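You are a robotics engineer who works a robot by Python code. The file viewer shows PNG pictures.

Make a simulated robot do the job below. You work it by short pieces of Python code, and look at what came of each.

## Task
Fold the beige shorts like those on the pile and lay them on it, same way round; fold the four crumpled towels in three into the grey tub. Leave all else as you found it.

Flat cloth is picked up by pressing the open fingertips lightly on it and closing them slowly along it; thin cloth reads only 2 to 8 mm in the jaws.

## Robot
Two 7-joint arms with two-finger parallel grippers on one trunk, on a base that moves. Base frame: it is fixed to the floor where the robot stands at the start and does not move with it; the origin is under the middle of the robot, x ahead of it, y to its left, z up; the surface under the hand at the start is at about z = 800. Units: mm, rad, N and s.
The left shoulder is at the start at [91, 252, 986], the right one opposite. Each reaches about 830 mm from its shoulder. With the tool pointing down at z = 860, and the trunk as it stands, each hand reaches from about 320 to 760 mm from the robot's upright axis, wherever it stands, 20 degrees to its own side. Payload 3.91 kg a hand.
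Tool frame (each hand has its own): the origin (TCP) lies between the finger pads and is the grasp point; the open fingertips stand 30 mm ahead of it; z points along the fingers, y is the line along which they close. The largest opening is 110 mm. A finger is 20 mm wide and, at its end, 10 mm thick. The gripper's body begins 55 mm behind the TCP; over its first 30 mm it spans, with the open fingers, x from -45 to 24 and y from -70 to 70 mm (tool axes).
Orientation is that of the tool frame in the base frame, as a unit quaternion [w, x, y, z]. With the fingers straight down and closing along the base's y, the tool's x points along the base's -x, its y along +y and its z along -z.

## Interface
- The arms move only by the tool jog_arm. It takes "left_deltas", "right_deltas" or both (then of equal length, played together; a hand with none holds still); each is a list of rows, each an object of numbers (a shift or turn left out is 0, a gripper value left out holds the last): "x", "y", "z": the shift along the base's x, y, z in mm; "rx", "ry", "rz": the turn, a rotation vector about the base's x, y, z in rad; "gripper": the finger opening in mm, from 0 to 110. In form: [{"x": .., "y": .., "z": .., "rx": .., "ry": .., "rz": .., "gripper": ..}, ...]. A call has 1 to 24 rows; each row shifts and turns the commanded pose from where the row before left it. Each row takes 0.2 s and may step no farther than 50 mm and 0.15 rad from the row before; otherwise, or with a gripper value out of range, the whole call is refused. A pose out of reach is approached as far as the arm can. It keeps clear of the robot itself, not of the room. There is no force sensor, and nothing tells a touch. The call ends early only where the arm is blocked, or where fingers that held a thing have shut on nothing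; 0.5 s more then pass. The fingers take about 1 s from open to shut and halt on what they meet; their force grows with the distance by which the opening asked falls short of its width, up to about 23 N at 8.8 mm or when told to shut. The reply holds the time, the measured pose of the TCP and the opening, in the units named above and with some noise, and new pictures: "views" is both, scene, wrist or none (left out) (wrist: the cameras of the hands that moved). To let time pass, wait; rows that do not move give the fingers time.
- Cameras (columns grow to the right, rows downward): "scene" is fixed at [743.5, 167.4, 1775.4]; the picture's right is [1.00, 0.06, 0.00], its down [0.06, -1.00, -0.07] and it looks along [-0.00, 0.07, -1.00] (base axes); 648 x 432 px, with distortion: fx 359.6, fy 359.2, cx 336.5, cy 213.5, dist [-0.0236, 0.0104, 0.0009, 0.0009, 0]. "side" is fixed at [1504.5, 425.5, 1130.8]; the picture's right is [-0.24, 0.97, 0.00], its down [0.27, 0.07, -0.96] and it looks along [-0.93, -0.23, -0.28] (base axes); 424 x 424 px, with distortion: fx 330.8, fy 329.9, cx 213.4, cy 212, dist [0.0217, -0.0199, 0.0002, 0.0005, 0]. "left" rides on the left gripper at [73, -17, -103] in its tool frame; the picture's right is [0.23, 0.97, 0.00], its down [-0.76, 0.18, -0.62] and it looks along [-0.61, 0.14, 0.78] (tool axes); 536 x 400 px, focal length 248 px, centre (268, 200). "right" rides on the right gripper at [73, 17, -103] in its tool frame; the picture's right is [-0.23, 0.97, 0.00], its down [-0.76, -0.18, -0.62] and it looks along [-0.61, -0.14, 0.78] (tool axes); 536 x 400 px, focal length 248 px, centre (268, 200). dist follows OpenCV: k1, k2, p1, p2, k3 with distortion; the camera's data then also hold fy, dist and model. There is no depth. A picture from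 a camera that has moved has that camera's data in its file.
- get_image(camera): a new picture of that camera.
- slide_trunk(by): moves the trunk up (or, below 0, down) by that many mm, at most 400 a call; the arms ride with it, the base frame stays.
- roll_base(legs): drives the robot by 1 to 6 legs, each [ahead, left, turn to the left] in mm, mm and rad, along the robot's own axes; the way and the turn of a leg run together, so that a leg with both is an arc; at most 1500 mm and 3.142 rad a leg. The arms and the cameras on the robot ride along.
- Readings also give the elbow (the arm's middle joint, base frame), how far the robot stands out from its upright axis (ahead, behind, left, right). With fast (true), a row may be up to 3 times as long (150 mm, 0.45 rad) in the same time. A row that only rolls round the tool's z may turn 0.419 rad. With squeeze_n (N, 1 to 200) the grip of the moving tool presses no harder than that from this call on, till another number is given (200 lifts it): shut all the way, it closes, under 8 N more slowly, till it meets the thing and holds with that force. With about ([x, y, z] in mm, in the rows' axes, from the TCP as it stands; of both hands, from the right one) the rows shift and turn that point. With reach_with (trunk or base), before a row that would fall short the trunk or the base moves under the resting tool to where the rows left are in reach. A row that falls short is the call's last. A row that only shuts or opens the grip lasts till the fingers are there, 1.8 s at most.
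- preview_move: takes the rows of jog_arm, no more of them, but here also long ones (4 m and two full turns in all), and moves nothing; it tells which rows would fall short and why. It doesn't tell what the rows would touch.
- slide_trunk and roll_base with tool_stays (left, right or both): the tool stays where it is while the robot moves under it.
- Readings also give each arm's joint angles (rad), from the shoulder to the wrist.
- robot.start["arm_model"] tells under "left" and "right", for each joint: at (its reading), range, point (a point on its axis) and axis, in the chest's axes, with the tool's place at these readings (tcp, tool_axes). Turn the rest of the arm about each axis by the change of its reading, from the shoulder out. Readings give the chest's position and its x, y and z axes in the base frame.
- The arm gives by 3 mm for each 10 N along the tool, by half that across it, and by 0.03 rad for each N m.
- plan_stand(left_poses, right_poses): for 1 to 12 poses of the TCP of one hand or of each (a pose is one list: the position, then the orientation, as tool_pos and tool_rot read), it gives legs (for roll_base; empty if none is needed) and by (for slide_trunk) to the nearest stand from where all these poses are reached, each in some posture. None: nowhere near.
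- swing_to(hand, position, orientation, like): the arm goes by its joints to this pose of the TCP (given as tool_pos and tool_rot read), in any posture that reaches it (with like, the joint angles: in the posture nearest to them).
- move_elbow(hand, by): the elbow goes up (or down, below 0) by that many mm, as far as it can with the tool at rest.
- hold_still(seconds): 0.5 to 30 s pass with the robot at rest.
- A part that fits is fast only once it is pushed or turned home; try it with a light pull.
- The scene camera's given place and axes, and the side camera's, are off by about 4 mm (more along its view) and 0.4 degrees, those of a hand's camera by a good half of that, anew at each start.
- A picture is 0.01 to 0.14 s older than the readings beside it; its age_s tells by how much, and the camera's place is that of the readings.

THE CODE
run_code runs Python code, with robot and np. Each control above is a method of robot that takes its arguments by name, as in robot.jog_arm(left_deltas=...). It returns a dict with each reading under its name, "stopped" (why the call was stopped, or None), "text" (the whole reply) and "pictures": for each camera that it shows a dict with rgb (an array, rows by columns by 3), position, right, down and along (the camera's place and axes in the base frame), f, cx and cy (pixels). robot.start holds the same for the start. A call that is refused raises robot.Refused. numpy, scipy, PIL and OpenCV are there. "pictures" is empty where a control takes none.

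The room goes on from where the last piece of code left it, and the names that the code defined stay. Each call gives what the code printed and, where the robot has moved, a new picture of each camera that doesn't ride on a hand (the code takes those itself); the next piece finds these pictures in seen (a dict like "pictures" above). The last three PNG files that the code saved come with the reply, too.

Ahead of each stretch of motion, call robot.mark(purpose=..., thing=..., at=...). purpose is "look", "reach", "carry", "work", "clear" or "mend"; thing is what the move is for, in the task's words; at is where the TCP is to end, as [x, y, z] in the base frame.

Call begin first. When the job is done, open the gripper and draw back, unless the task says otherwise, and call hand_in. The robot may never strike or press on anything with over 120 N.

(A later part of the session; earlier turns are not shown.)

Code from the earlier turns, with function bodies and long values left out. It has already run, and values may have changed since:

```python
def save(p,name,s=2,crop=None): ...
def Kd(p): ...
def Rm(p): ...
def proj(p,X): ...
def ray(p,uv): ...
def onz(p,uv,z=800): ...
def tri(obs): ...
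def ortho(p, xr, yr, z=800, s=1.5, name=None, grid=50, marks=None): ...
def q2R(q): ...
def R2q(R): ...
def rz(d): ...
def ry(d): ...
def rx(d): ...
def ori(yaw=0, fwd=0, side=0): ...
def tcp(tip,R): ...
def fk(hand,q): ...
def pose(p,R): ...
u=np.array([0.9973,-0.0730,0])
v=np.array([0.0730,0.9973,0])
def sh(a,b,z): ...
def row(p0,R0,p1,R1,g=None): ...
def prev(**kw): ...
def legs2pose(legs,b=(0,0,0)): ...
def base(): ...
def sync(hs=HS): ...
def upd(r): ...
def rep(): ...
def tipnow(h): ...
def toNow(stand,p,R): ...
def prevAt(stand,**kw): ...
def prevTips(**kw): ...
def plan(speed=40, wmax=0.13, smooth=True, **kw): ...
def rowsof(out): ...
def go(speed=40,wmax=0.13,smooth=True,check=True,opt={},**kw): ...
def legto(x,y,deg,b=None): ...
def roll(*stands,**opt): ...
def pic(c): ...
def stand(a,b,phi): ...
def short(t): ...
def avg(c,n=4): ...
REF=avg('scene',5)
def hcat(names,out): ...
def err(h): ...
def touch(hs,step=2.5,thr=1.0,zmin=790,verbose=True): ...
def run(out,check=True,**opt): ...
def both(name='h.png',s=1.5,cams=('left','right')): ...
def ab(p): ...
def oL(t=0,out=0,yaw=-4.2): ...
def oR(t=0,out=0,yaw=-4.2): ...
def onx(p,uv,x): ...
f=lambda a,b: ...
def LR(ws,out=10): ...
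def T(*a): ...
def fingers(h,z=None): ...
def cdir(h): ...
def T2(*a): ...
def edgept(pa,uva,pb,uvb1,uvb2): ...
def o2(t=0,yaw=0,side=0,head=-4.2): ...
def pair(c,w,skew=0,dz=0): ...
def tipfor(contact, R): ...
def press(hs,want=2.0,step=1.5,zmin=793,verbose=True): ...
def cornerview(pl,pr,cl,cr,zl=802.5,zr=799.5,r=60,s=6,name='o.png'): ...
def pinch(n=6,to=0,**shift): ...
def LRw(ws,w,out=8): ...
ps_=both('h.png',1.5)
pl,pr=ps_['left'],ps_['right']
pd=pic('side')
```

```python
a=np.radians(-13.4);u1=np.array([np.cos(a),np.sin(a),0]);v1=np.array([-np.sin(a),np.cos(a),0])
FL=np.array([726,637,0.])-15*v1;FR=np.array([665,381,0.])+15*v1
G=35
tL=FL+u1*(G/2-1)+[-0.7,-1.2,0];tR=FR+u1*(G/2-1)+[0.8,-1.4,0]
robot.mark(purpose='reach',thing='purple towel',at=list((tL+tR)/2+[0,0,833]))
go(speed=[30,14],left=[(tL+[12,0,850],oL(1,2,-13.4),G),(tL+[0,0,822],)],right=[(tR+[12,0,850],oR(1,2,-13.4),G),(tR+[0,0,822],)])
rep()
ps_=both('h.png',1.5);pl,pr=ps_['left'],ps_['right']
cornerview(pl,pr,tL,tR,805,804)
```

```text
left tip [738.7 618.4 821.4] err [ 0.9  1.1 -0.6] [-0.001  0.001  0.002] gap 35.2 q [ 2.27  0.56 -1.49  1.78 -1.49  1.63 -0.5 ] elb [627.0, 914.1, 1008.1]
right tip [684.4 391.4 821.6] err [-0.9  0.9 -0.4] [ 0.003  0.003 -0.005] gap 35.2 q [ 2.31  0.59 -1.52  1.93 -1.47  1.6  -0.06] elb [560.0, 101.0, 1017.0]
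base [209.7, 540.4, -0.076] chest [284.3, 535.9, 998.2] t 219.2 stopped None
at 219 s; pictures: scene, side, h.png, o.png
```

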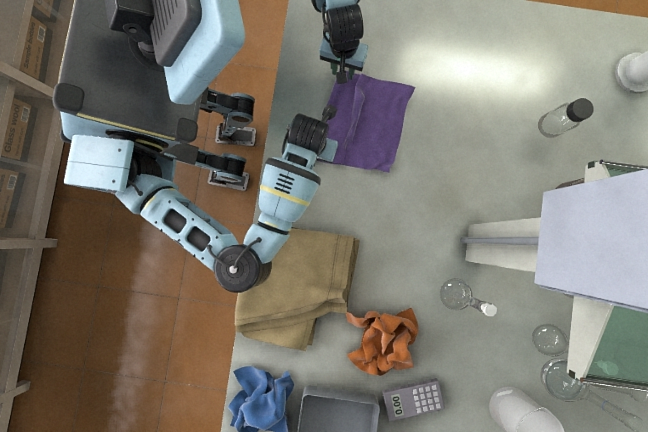

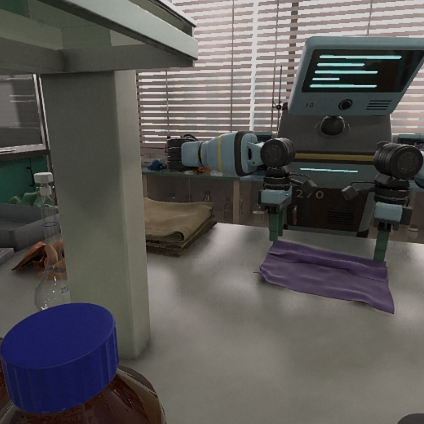

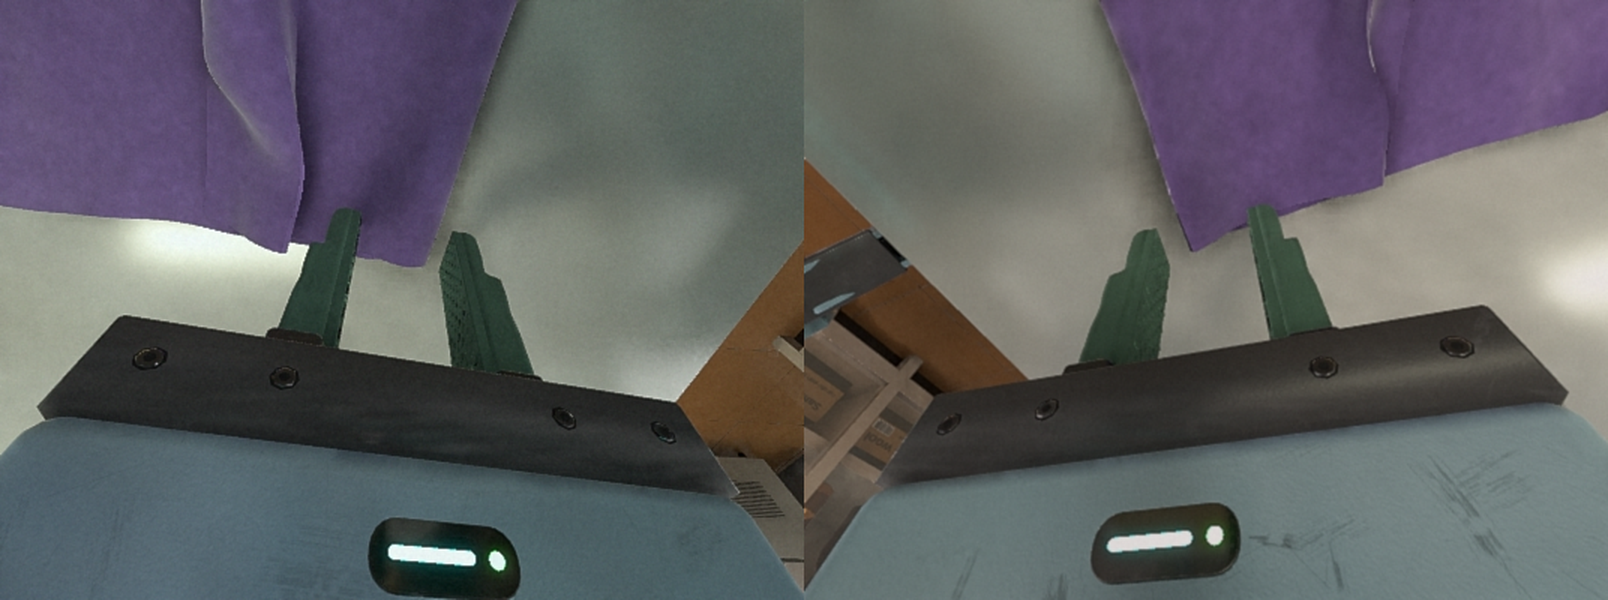

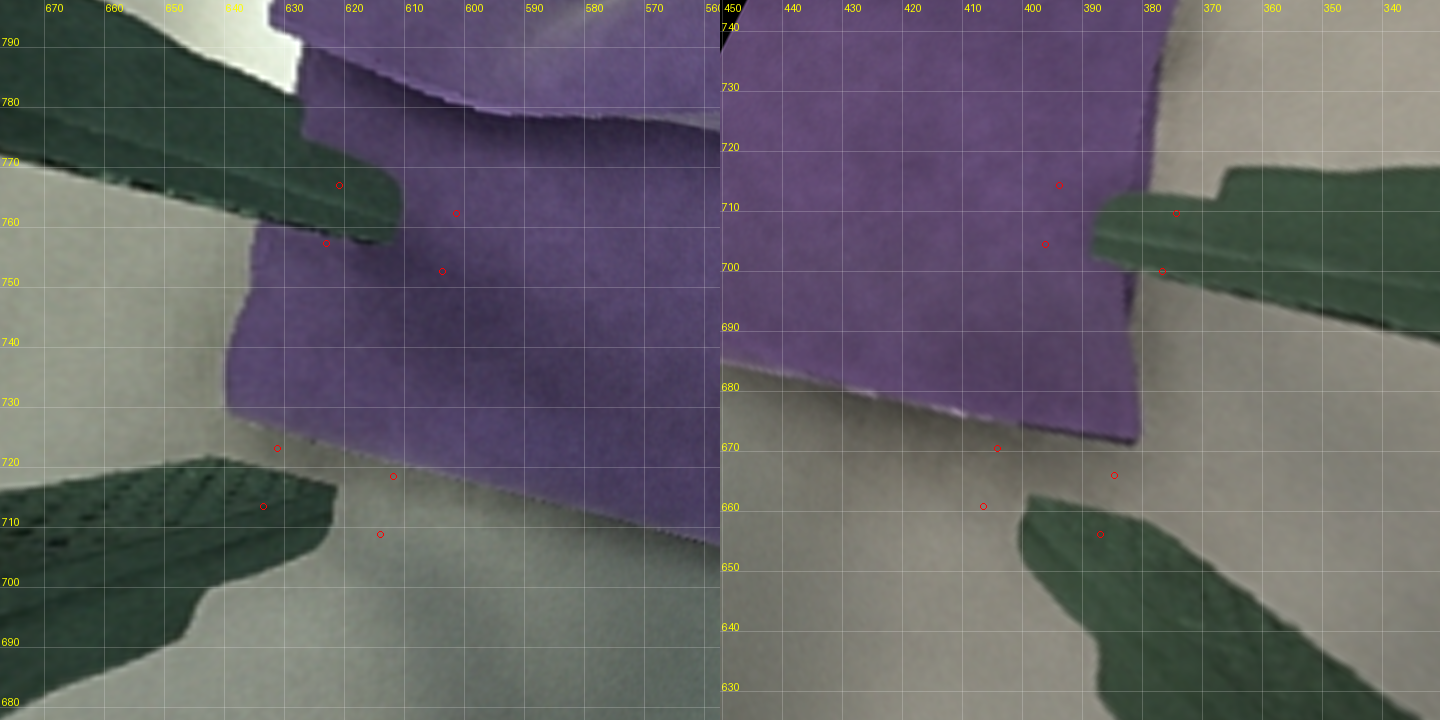

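```python
go(speed=7,left=[(tL+[1.5,0,804],)],right=[(tR+[4,4,802.5],)])
press(['left','right'])
pinch(n=7,to=0,left=u1*15,right=u1*15)
rep()
ps_=both('h.png',1.5)
pd=pic('side');save(pd,'side.png',5,(250,190,410,320))
```

```text
{'left': (802.0, 1.9), 'right': (798.5, 1.9)}
left tip [754.  614.4 804.2] err [0.1 0.8 2.2] [-0.007  0.001  0.002] gap 6.8 q [ 2.24  0.53 -1.51  1.71 -1.52  1.6  -0.55] elb [630.9, 906.1, 998.9]
right tip [702.6 392.8 800.7] err [-1.3  1.6  2.2] [ 0.009  0.002 -0.002] gap 11.2 q [ 2.28  0.57 -1.56  1.86 -1.51  1.56 -0.12] elb [564.0, 107.0, 1008.0]
base [209.7, 540.4, -0.076] chest [283.5, 535.9, 998.5] t 223.6 stopped None
at 224 s; pictures: scene, side, h.png, side.png
```

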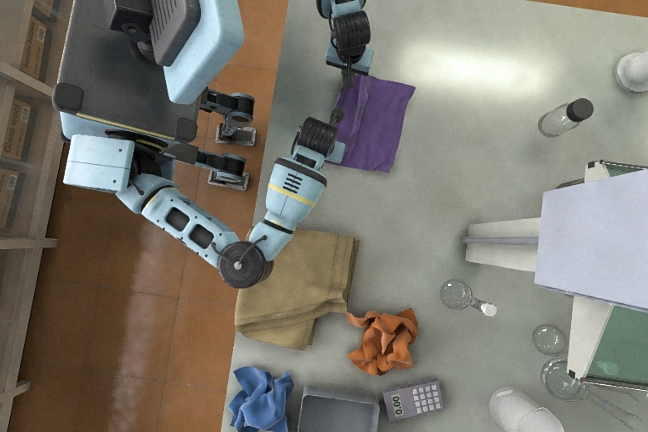

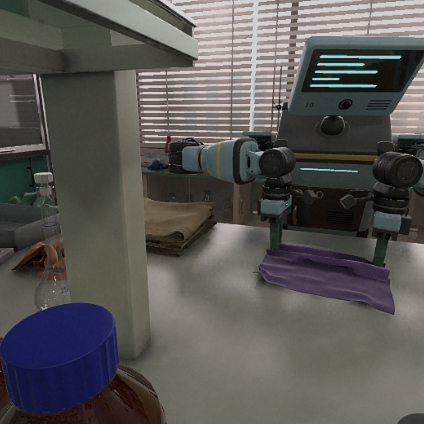

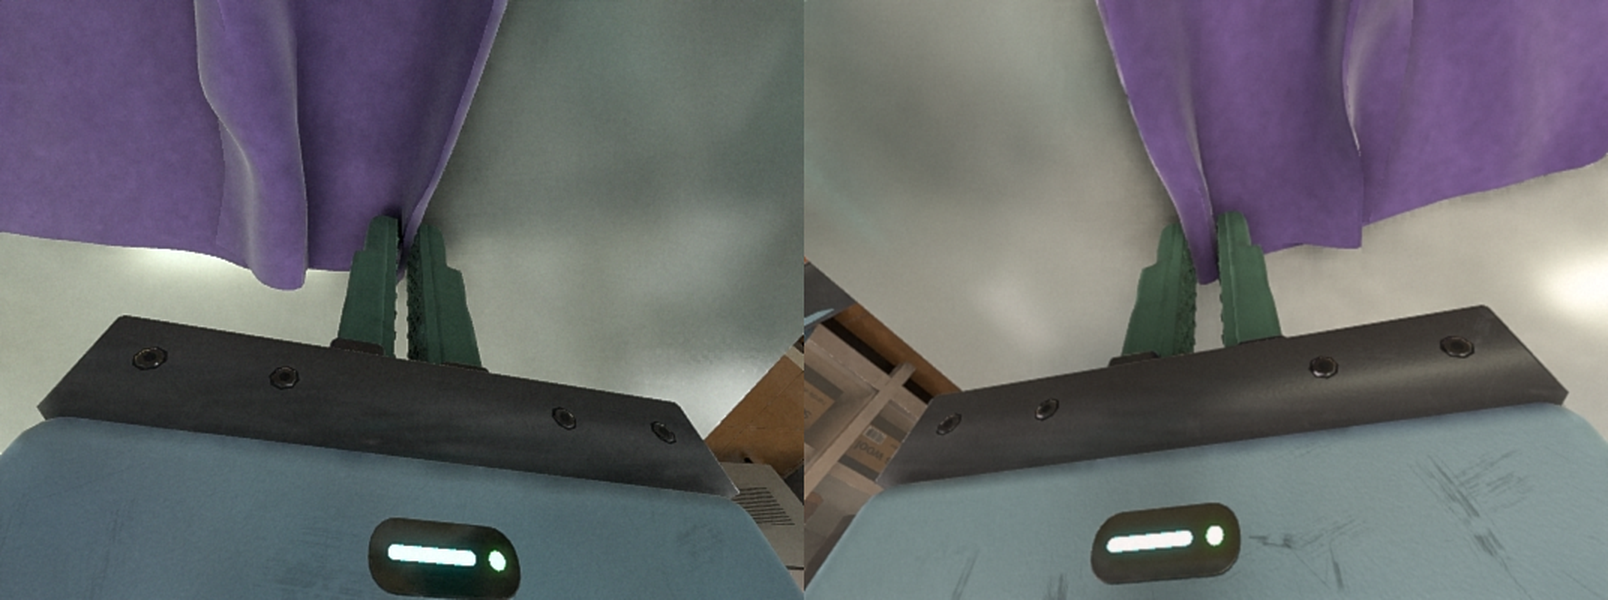

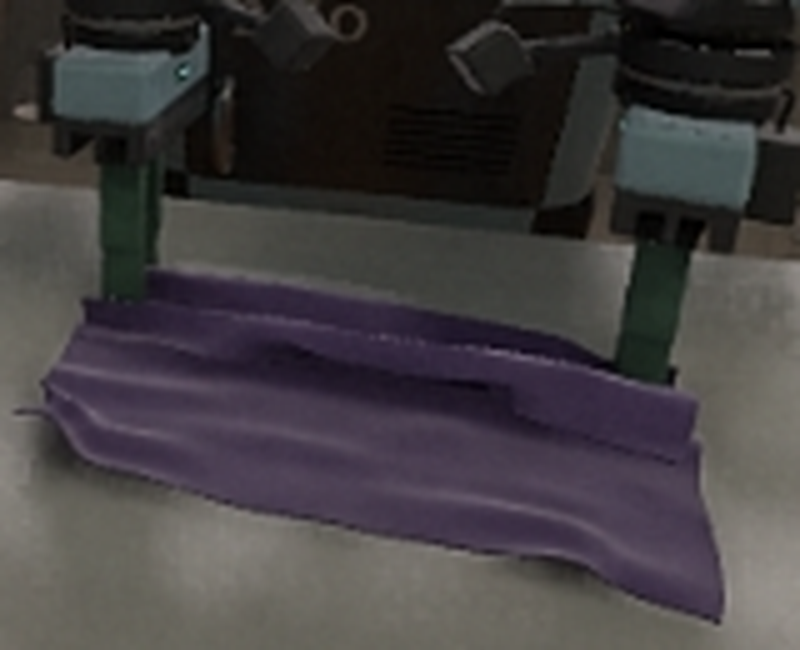

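```python
W0=np.linalg.norm((tipnow('left')-tipnow('right'))[:2]);print(W0)
robot.mark(purpose='carry',thing='purple towel',at=[790,500,1080])
c0=(tipnow('left')+tipnow('right'))/2
def LR(c,w,yaw=-4.2,t=0,out=4):
    a=np.radians(yaw);v_=np.array([-np.sin(a),np.cos(a),0]);c=np.array(c,float)
    return (c+v_*w/2,oL(t,out,yaw)),(c-v_*w/2,oR(t,out,yaw))
def LRs(*ws):
    z=[LR(*w) for w in ws];return dict(left=[a for a,b in z],right=[b for a,b in z])
go(speed=[12,30,36],**LRs(([c0[0]+4,c0[1]-1,830],W0,-13,0,3),([770,498,930],W0,-11,3,4),([790,497,1050],W0,-4.2,8,6)))
rep()
ps_=both('h.png',1.5)
pd=pic('side');save(pd,'side.png',5,(250,130,410,320))
```

```text
228.56337760233023
left tip [ 799.   612.  1049.5] err [ 0.6  1.2 -0.5] [-0.005  0.001  0.001] gap 2.4 q [ 2.61  0.38 -1.32  1.27 -1.36  1.88 -0.6 ] elb [616.9, 861.9, 1118.8]
right tip [ 780.5  384.  1050.2] err [-1.1  1.   0.3] [-0.     0.002 -0.001] gap 11.2 q [ 2.63  0.39 -1.35  1.27 -1.34  1.87 -0.61] elb [562.1, 164.0, 1123.0]
base [209.6, 540.4, -0.076] chest [284.1, 536.1, 998.7] t 226.0 stopped None
at 227 s; pictures: scene, side, h.png, side.png
```

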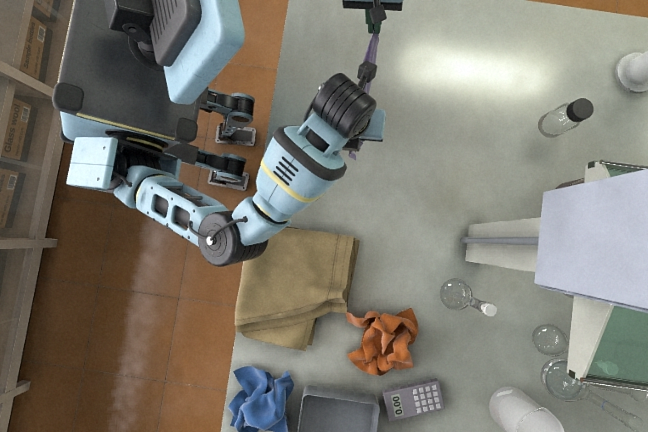

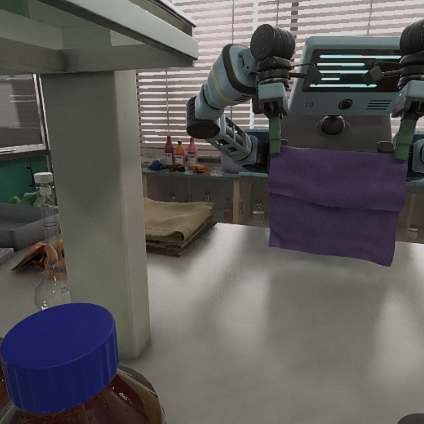

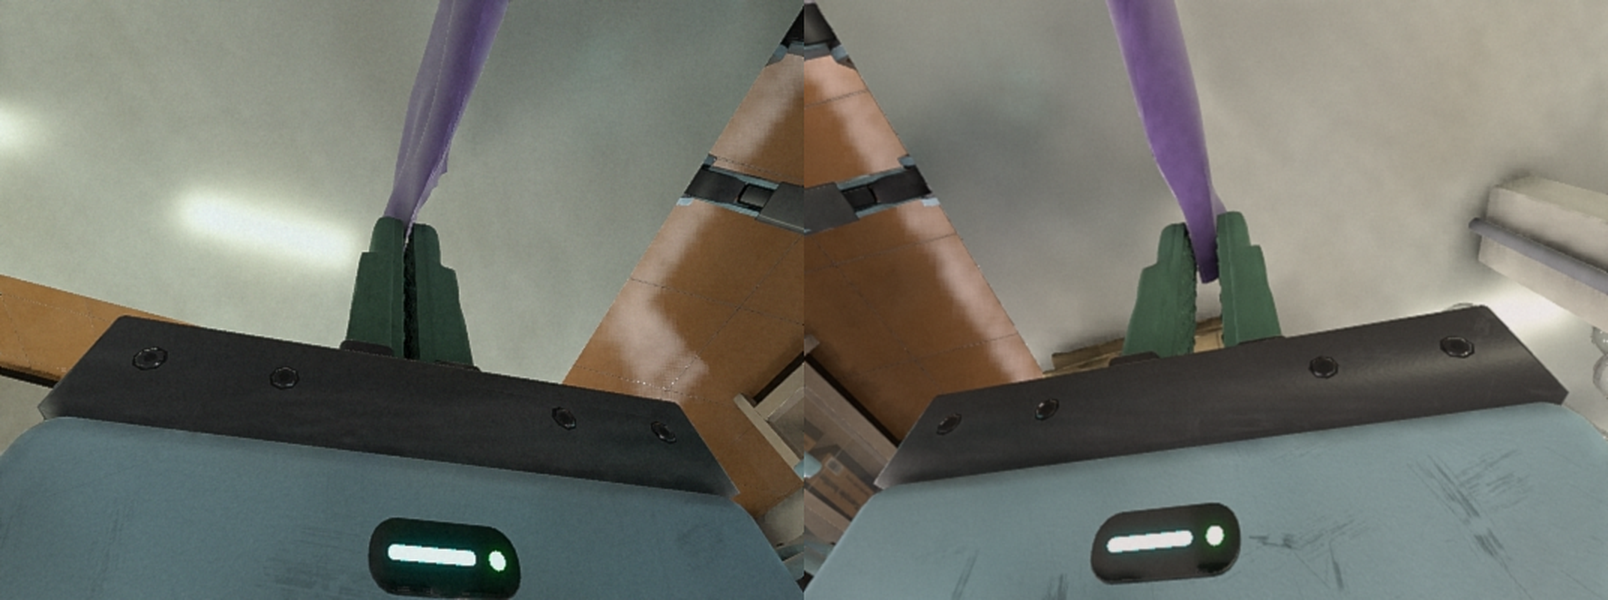

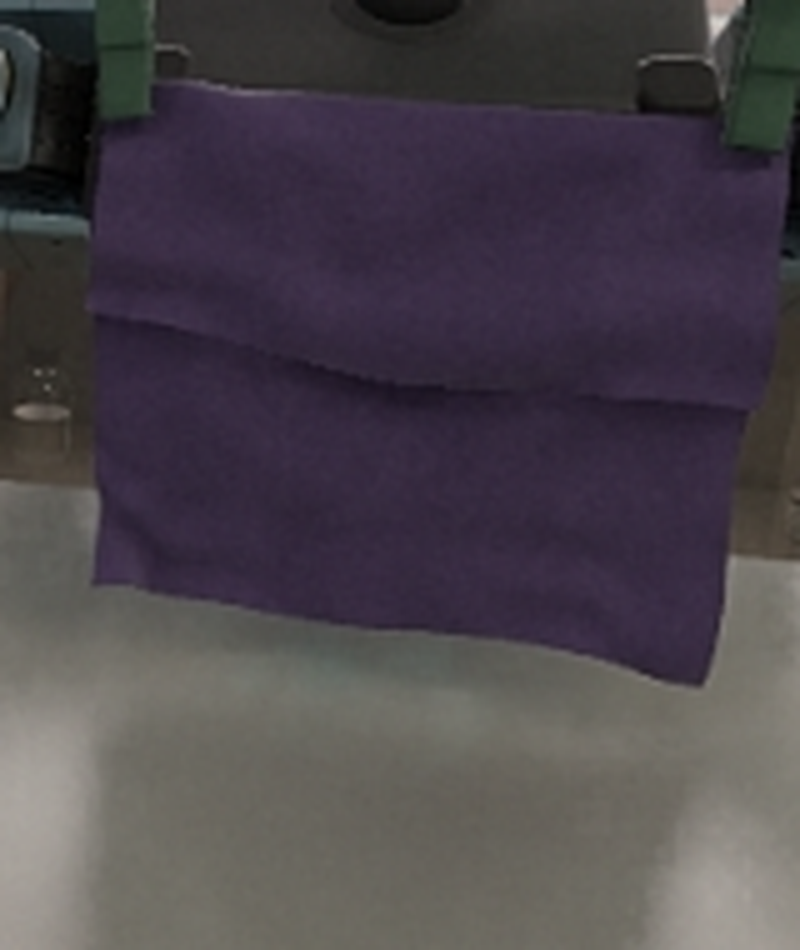

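```python
def onpl(p,uv,c,n):
    o,d=np.array(p['position'],float),None
    r_=ray(p,uv)
    d=np.array(r_[1] if isinstance(r_,tuple) else r_,float).ravel()
    return o+d*np.dot(np.array(c,float)-o,n)/np.dot(d,n)
cc=(tipnow('left')+tipnow('right'))/2
for nm,uv in [('Rtip',(125,117)),('Ltip',(755,150)),('topR',(160,82)),('topM',(430,97)),('topL',(720,115)),('AR',(86,308)),('AM',(420,385)),('AL',(762,411)),('CR',(92,584)),('CM',(410,630)),('CL',(703,687))]:
    print(nm,np.round(onpl(pd,np.array(uv)/5+[250,130],cc,u),1))
print(robot.start['text'][:1500])
save(robot.start['pictures']['right'],'a.png',2) if 'right' in robot.start['pictures'] else print(robot.start['pictures'].keys())
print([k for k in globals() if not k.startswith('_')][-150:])
```

```text
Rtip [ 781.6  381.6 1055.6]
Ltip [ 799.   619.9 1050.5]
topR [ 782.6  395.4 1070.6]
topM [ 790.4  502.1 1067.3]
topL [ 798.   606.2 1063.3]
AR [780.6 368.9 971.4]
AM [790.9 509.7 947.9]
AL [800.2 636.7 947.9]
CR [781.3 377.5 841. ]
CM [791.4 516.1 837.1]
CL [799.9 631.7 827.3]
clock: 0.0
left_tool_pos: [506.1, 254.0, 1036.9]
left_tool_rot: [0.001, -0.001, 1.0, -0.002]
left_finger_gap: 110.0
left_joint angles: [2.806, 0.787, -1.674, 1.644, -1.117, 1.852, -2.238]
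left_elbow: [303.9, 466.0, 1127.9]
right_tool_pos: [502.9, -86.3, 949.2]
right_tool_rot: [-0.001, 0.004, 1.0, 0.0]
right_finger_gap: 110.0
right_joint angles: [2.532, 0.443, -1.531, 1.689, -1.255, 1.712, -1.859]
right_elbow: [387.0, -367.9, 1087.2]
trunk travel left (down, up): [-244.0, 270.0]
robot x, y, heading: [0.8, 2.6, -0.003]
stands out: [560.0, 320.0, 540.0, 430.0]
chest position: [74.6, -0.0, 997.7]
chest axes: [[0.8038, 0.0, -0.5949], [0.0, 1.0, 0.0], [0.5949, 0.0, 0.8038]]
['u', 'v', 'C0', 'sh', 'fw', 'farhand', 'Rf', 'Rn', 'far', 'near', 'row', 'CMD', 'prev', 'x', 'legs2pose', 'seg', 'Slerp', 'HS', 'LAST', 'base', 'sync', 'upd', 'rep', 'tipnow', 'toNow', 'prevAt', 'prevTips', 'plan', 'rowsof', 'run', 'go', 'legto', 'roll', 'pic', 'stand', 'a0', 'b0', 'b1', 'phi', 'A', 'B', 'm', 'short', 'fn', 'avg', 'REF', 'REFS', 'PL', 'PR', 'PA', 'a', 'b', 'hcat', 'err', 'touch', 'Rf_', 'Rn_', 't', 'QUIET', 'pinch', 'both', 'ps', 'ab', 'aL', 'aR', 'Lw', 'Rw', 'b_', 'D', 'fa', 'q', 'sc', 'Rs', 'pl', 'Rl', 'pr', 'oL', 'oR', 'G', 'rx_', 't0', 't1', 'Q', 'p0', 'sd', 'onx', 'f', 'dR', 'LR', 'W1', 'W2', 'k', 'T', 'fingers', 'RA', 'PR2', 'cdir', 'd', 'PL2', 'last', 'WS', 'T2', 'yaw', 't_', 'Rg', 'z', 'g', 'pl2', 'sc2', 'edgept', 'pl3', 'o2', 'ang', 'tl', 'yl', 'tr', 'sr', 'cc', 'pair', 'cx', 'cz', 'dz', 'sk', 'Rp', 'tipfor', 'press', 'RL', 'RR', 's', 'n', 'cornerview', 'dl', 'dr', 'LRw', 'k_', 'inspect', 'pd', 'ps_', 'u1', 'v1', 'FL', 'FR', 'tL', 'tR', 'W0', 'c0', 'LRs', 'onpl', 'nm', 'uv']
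at 227 s; pictures: a.png
```

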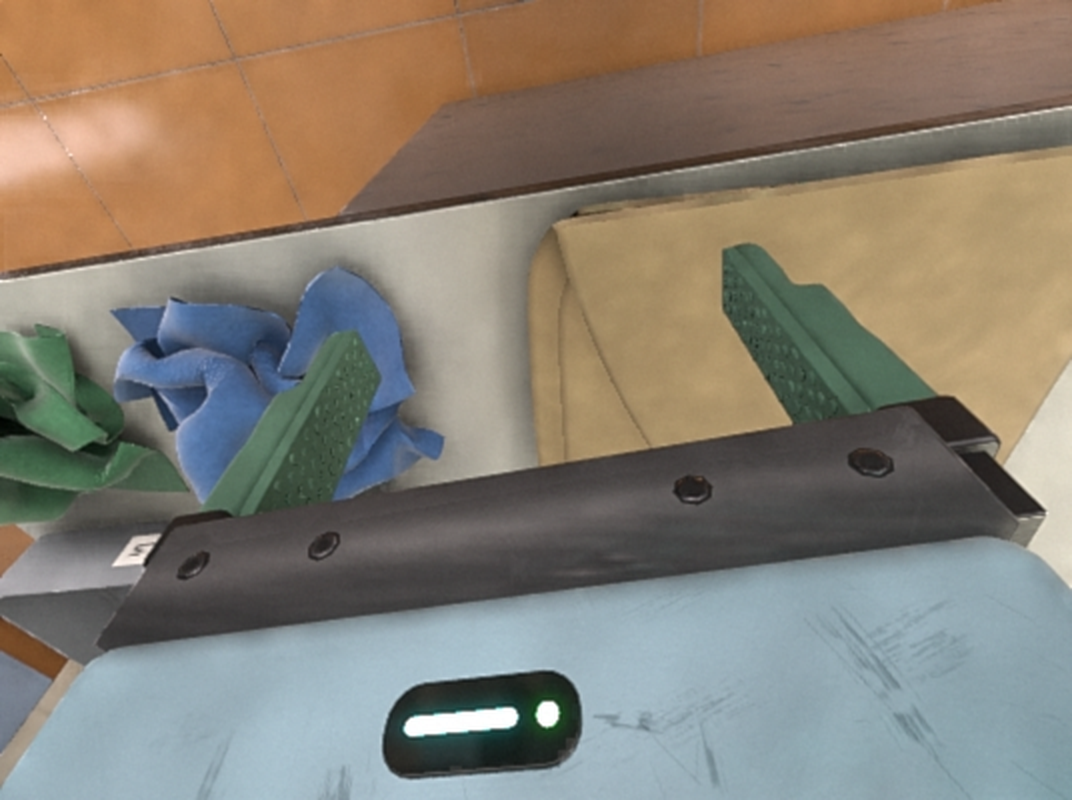

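```python
robot.mark(purpose='carry',thing='purple towel',at=[800,-365,1155])
go(speed=28,**LRs(([785,497,1125],W0,-4.2,14,6)))
TS=(222,-318,-4.2)
r=roll(TS)
rep()
ps_=both('h.png',1.5)
```

```text
left tip [ 810.9 -229.9 1124. ] err [0. 0. 0.] [0. 0. 0.] gap 2.4 q [ 2.75  0.34 -1.32  1.16 -1.37  1.92 -0.65] elb [612.0, 2.0, 1160.1]
right tip [ 795.1 -458.1 1124.1] err [0. 0. 0.] [0. 0. 0.] gap 11.2 q [ 2.75  0.33 -1.32  1.16 -1.36  1.92 -0.65] elb [569.0, -664.1, 1161.0]
base [229.1, -309.7, -0.064] chest [302.0, -312.4, 998.2] t 235.5 stopped None
at 236 s; pictures: scene, side, h.png
```

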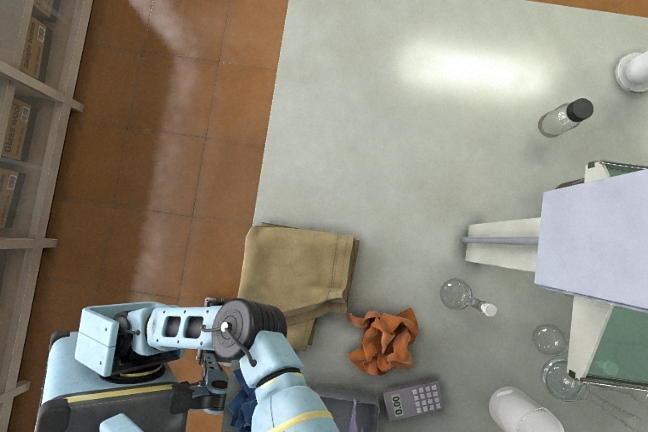

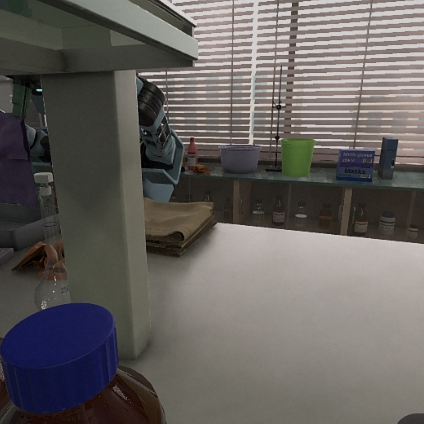

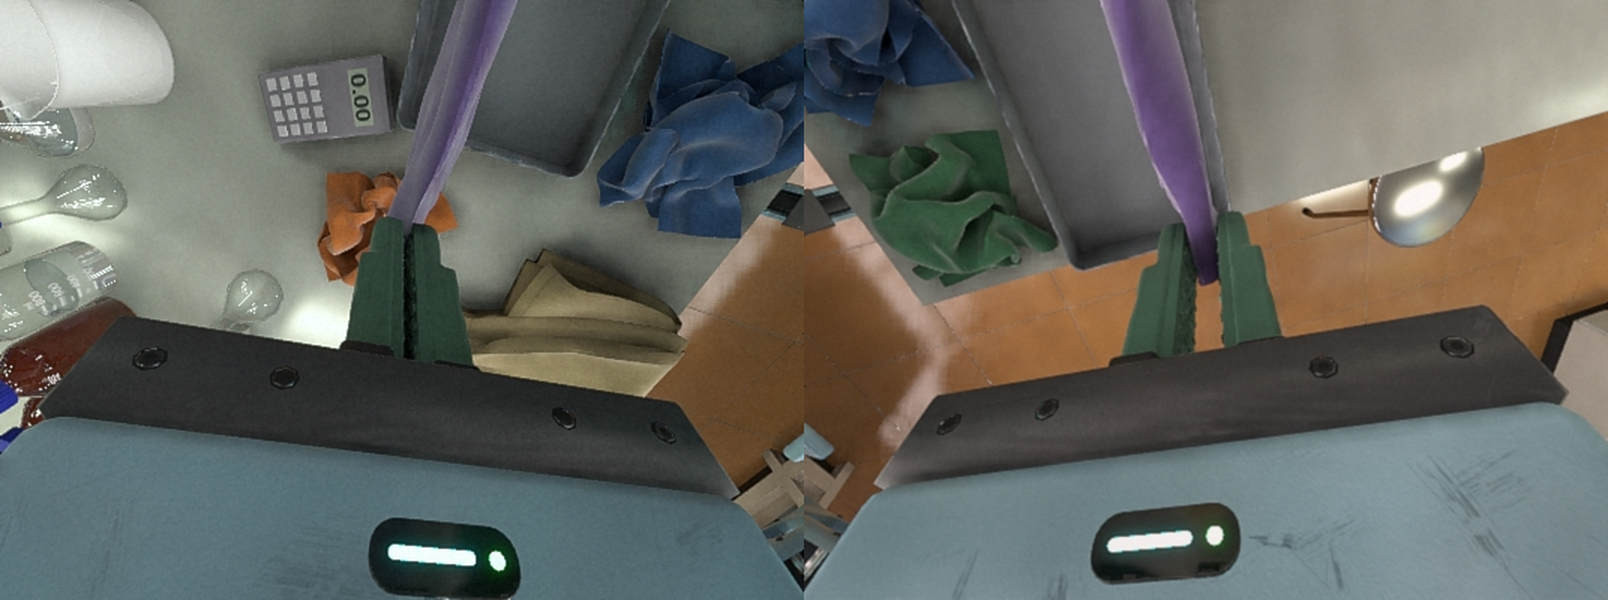

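```python
pl,pr=avg('left',3),avg('right',3)
TUBP=(pl,pr)
ortho(pl,(640,920),(-400,-180),862,3,'o1.png',20);ortho(pr,(640,920),(-580,-360),862,3,'o2.png',20);hcat(['o1.png','o2.png'],'o.png')
ortho(pl,(640,920),(-400,-180),803,3,'o1.png',20);ortho(pr,(640,920),(-580,-360),803,3,'o2.png',20);hcat(['o1.png','o2.png'],'o3.png')
ortho(REF,(640,920),(-340,-180),862,3,'o4.png',20)
print(pl['position'],pr['position'])
```

```text
[ 789.7 -289.1 1264.3] [ 781.4 -399.7 1263.9]
at 236 s; pictures: o.png, o3.png, o4.png
```

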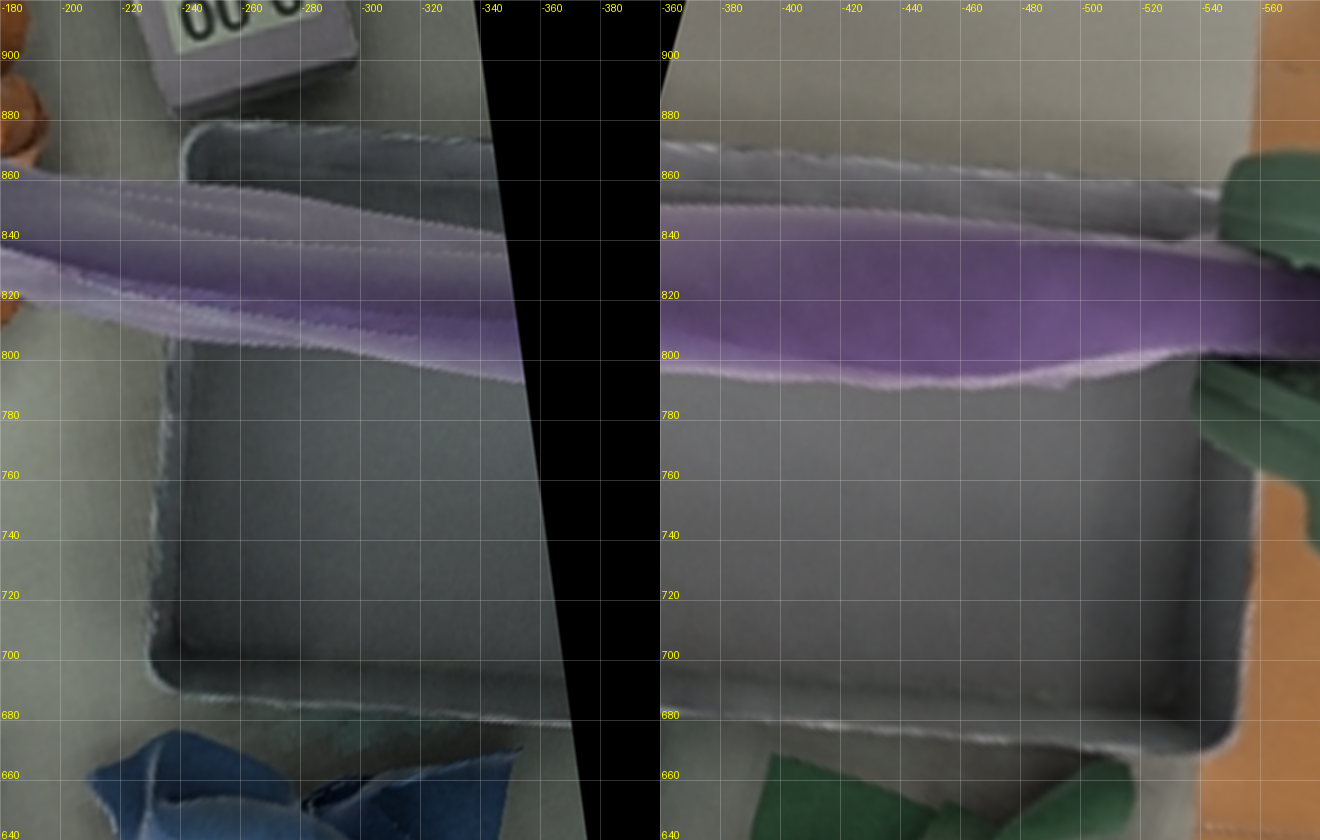

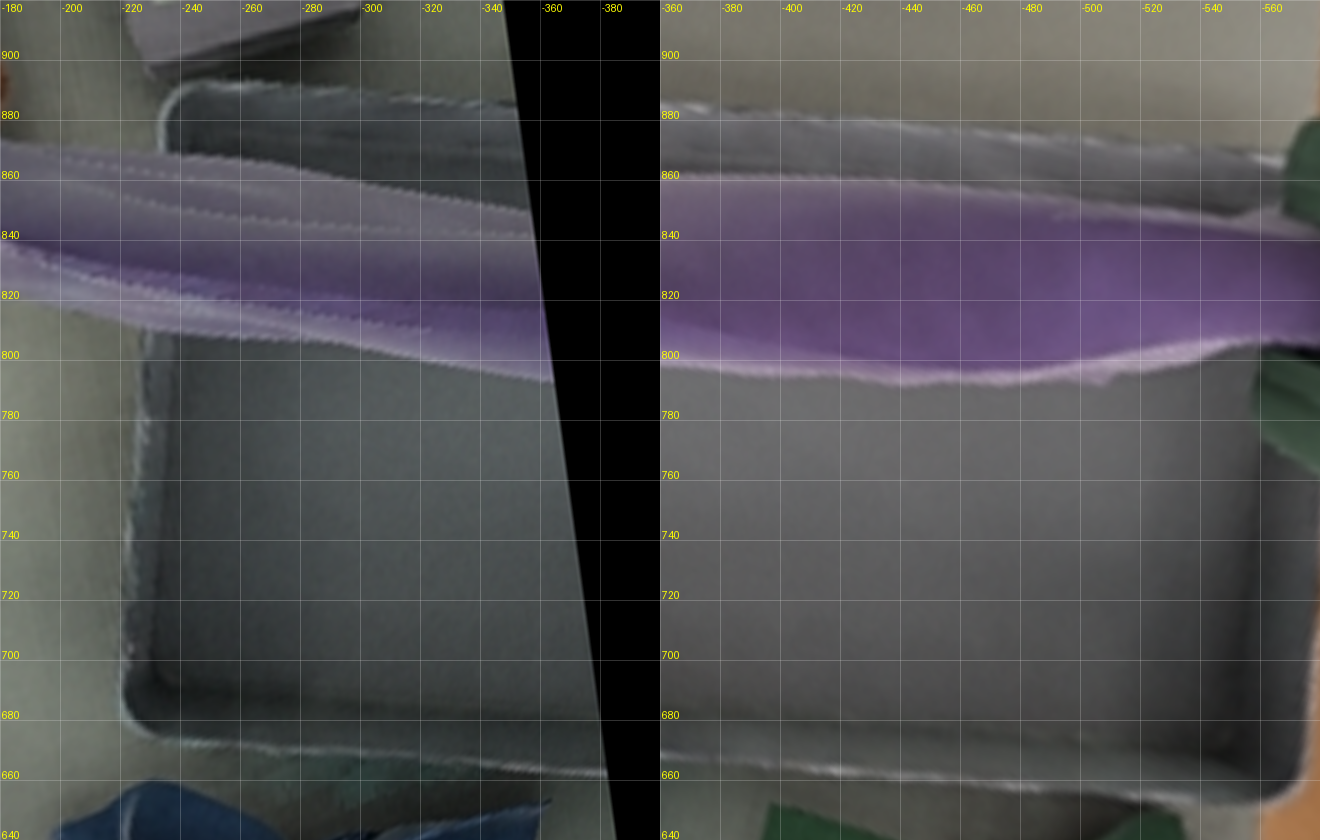

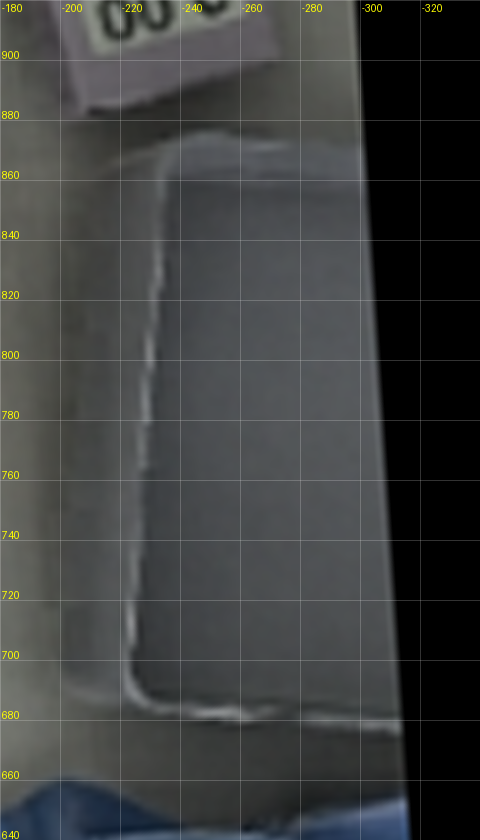

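```python
CT=np.array([773,-397,0.])
def TB(s,z,t,w,out=4,dy=0): return (CT+u*s+v*dy+[0,0,z],w,-4.2,t,out)
robot.mark(purpose='work',thing='purple towel',at=list(CT+u*-66+[0,0,945]))
go(speed=[24,14,14,16],**LRs(TB(62,1050,6,W0),TB(58,1024,4,W0),TB(30,1003,2,W0),TB(-66,914,0,W0)))
rep()
ps_=both('h.png',1.5)
```

```text
left tip [ 715.8 -278.5  914.2] err [ 0.1 -0.2  0.2] [-0.003 -0.004  0.003] gap 2.4 q [ 2.41  0.42 -1.38  1.75 -1.32  1.73 -0.2 ] elb [648.1, 27.9, 1055.0]
right tip [ 697.9 -506.8  913.9] err [-0.9 -0.8 -0.1] [ 0.002  0.001 -0.002] gap 11.2 q [ 2.48  0.73 -1.46  1.89 -1.25  1.71 -0.35] elb [545.0, -781.1, 1062.0]
base [229.1, -309.6, -0.064] chest [301.8, -312.7, 998.4] t 239.8 stopped None
at 240 s; pictures: scene, side, h.png
```

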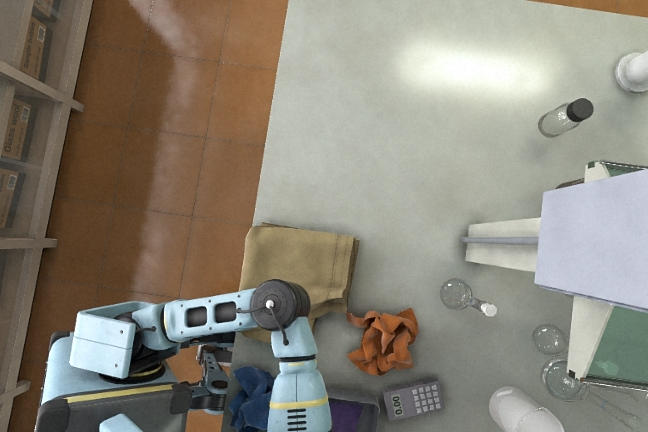

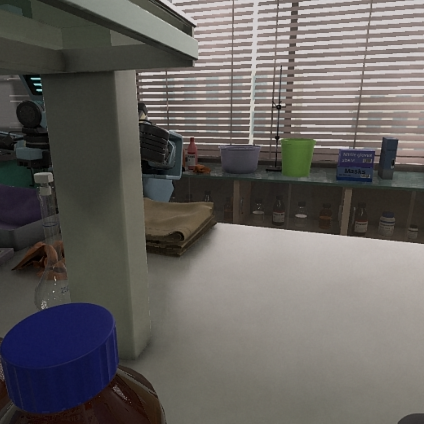

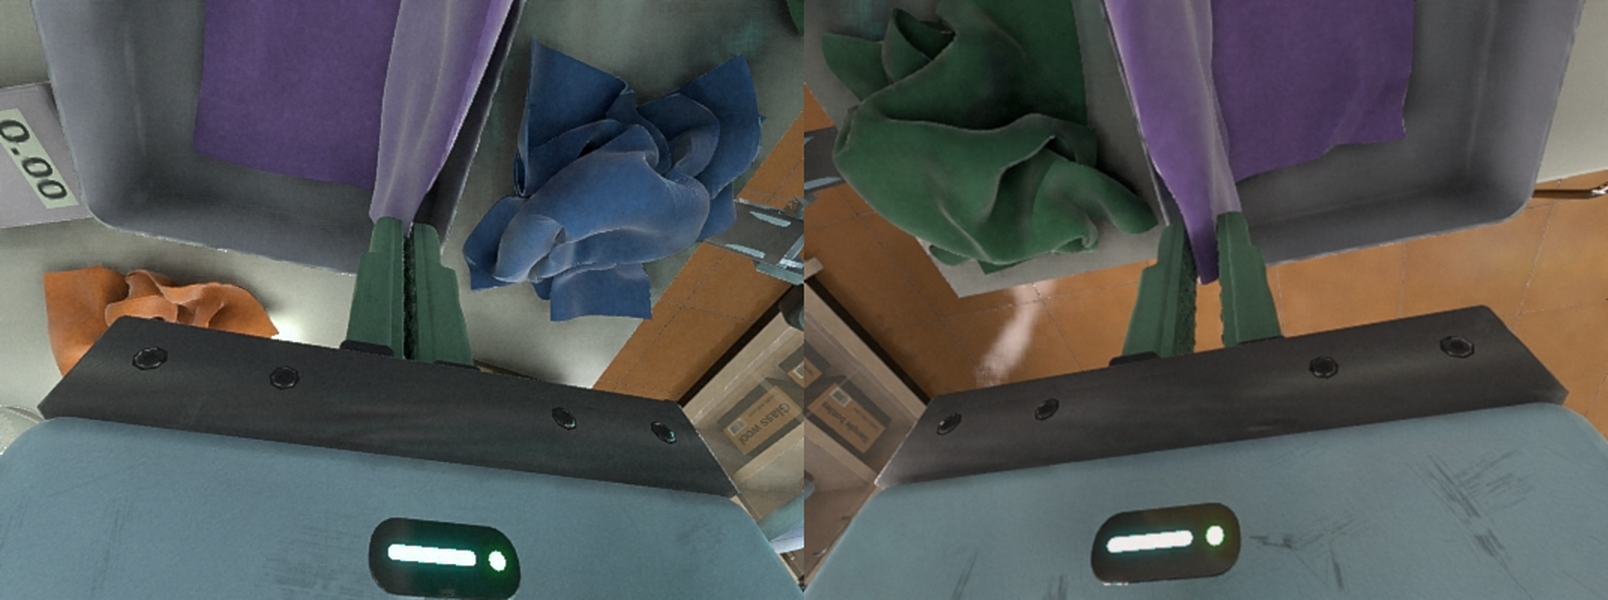

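```python
pl,pr=avg('left',2),avg('right',2)
def tubview(pl,pr,z,name='o.png',marks=True):
    ortho(pl,(650,900),(-400,-210),z,3.2,'o1.png',20,marks=[CT+u*s_+v*130 for s_ in (-66,0,50)]);ortho(pr,(650,900),(-580,-390),z,3.2,'o2.png',20,marks=[CT+u*s_-v*130 for s_ in (-66,0,50)]);hcat(['o1.png','o2.png'],name)
tubview(pl,pr,805)
GB=(pl,pr)
```

```text
at 240 s; pictures: o.png
```

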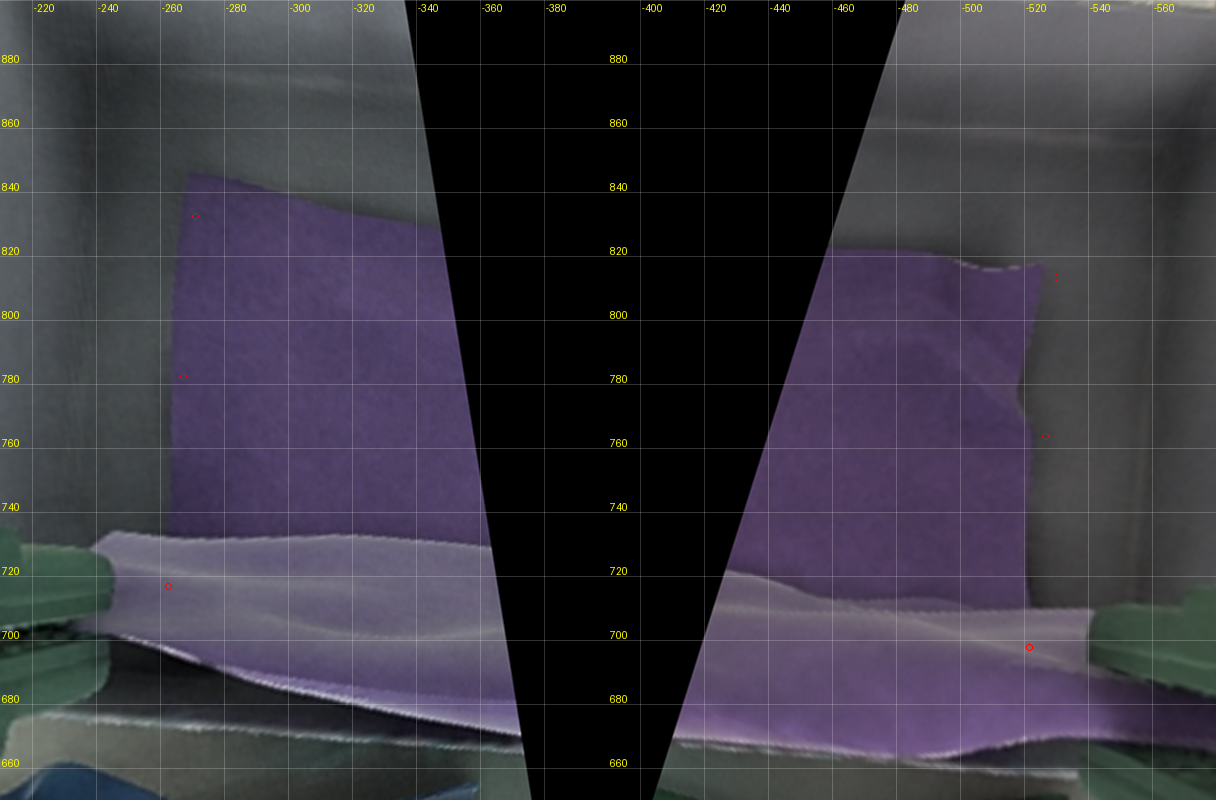

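```python
robot.mark(purpose='work',thing='purple towel',at=list(CT+u*46+[0,0,848]))
go(speed=14,**LRs(TB(-28,893,-6,W0),TB(14,853,-14,W0),TB(36,821,-20,W0)))
rep()
ps_=both('h.png',1.5);tubview(ps_['left'],ps_['right'],810)
```

```text
left tip [ 816.8 -286.6  820.7] err [-0.4 -1.  -0.3] [-0.001  0.001 -0.004] gap 2.4 q [ 2.24  0.14 -1.49  0.92 -1.29  1.86 -0.73] elb [668.3, -68.0, 999.8]
right tip [ 800.  -514.1  820.8] err [-0.6 -0.5 -0.1] [-0.001 -0.003 -0.002] gap 11.2 q [ 2.27  0.42 -1.56  1.12 -1.25  1.84 -0.8 ] elb [610.1, -692.9, 1007.0]
base [229.1, -309.6, -0.064] chest [301.5, -312.8, 998.3] t 242.9 stopped None
at 243 s; pictures: scene, side, h.png, o.png
```

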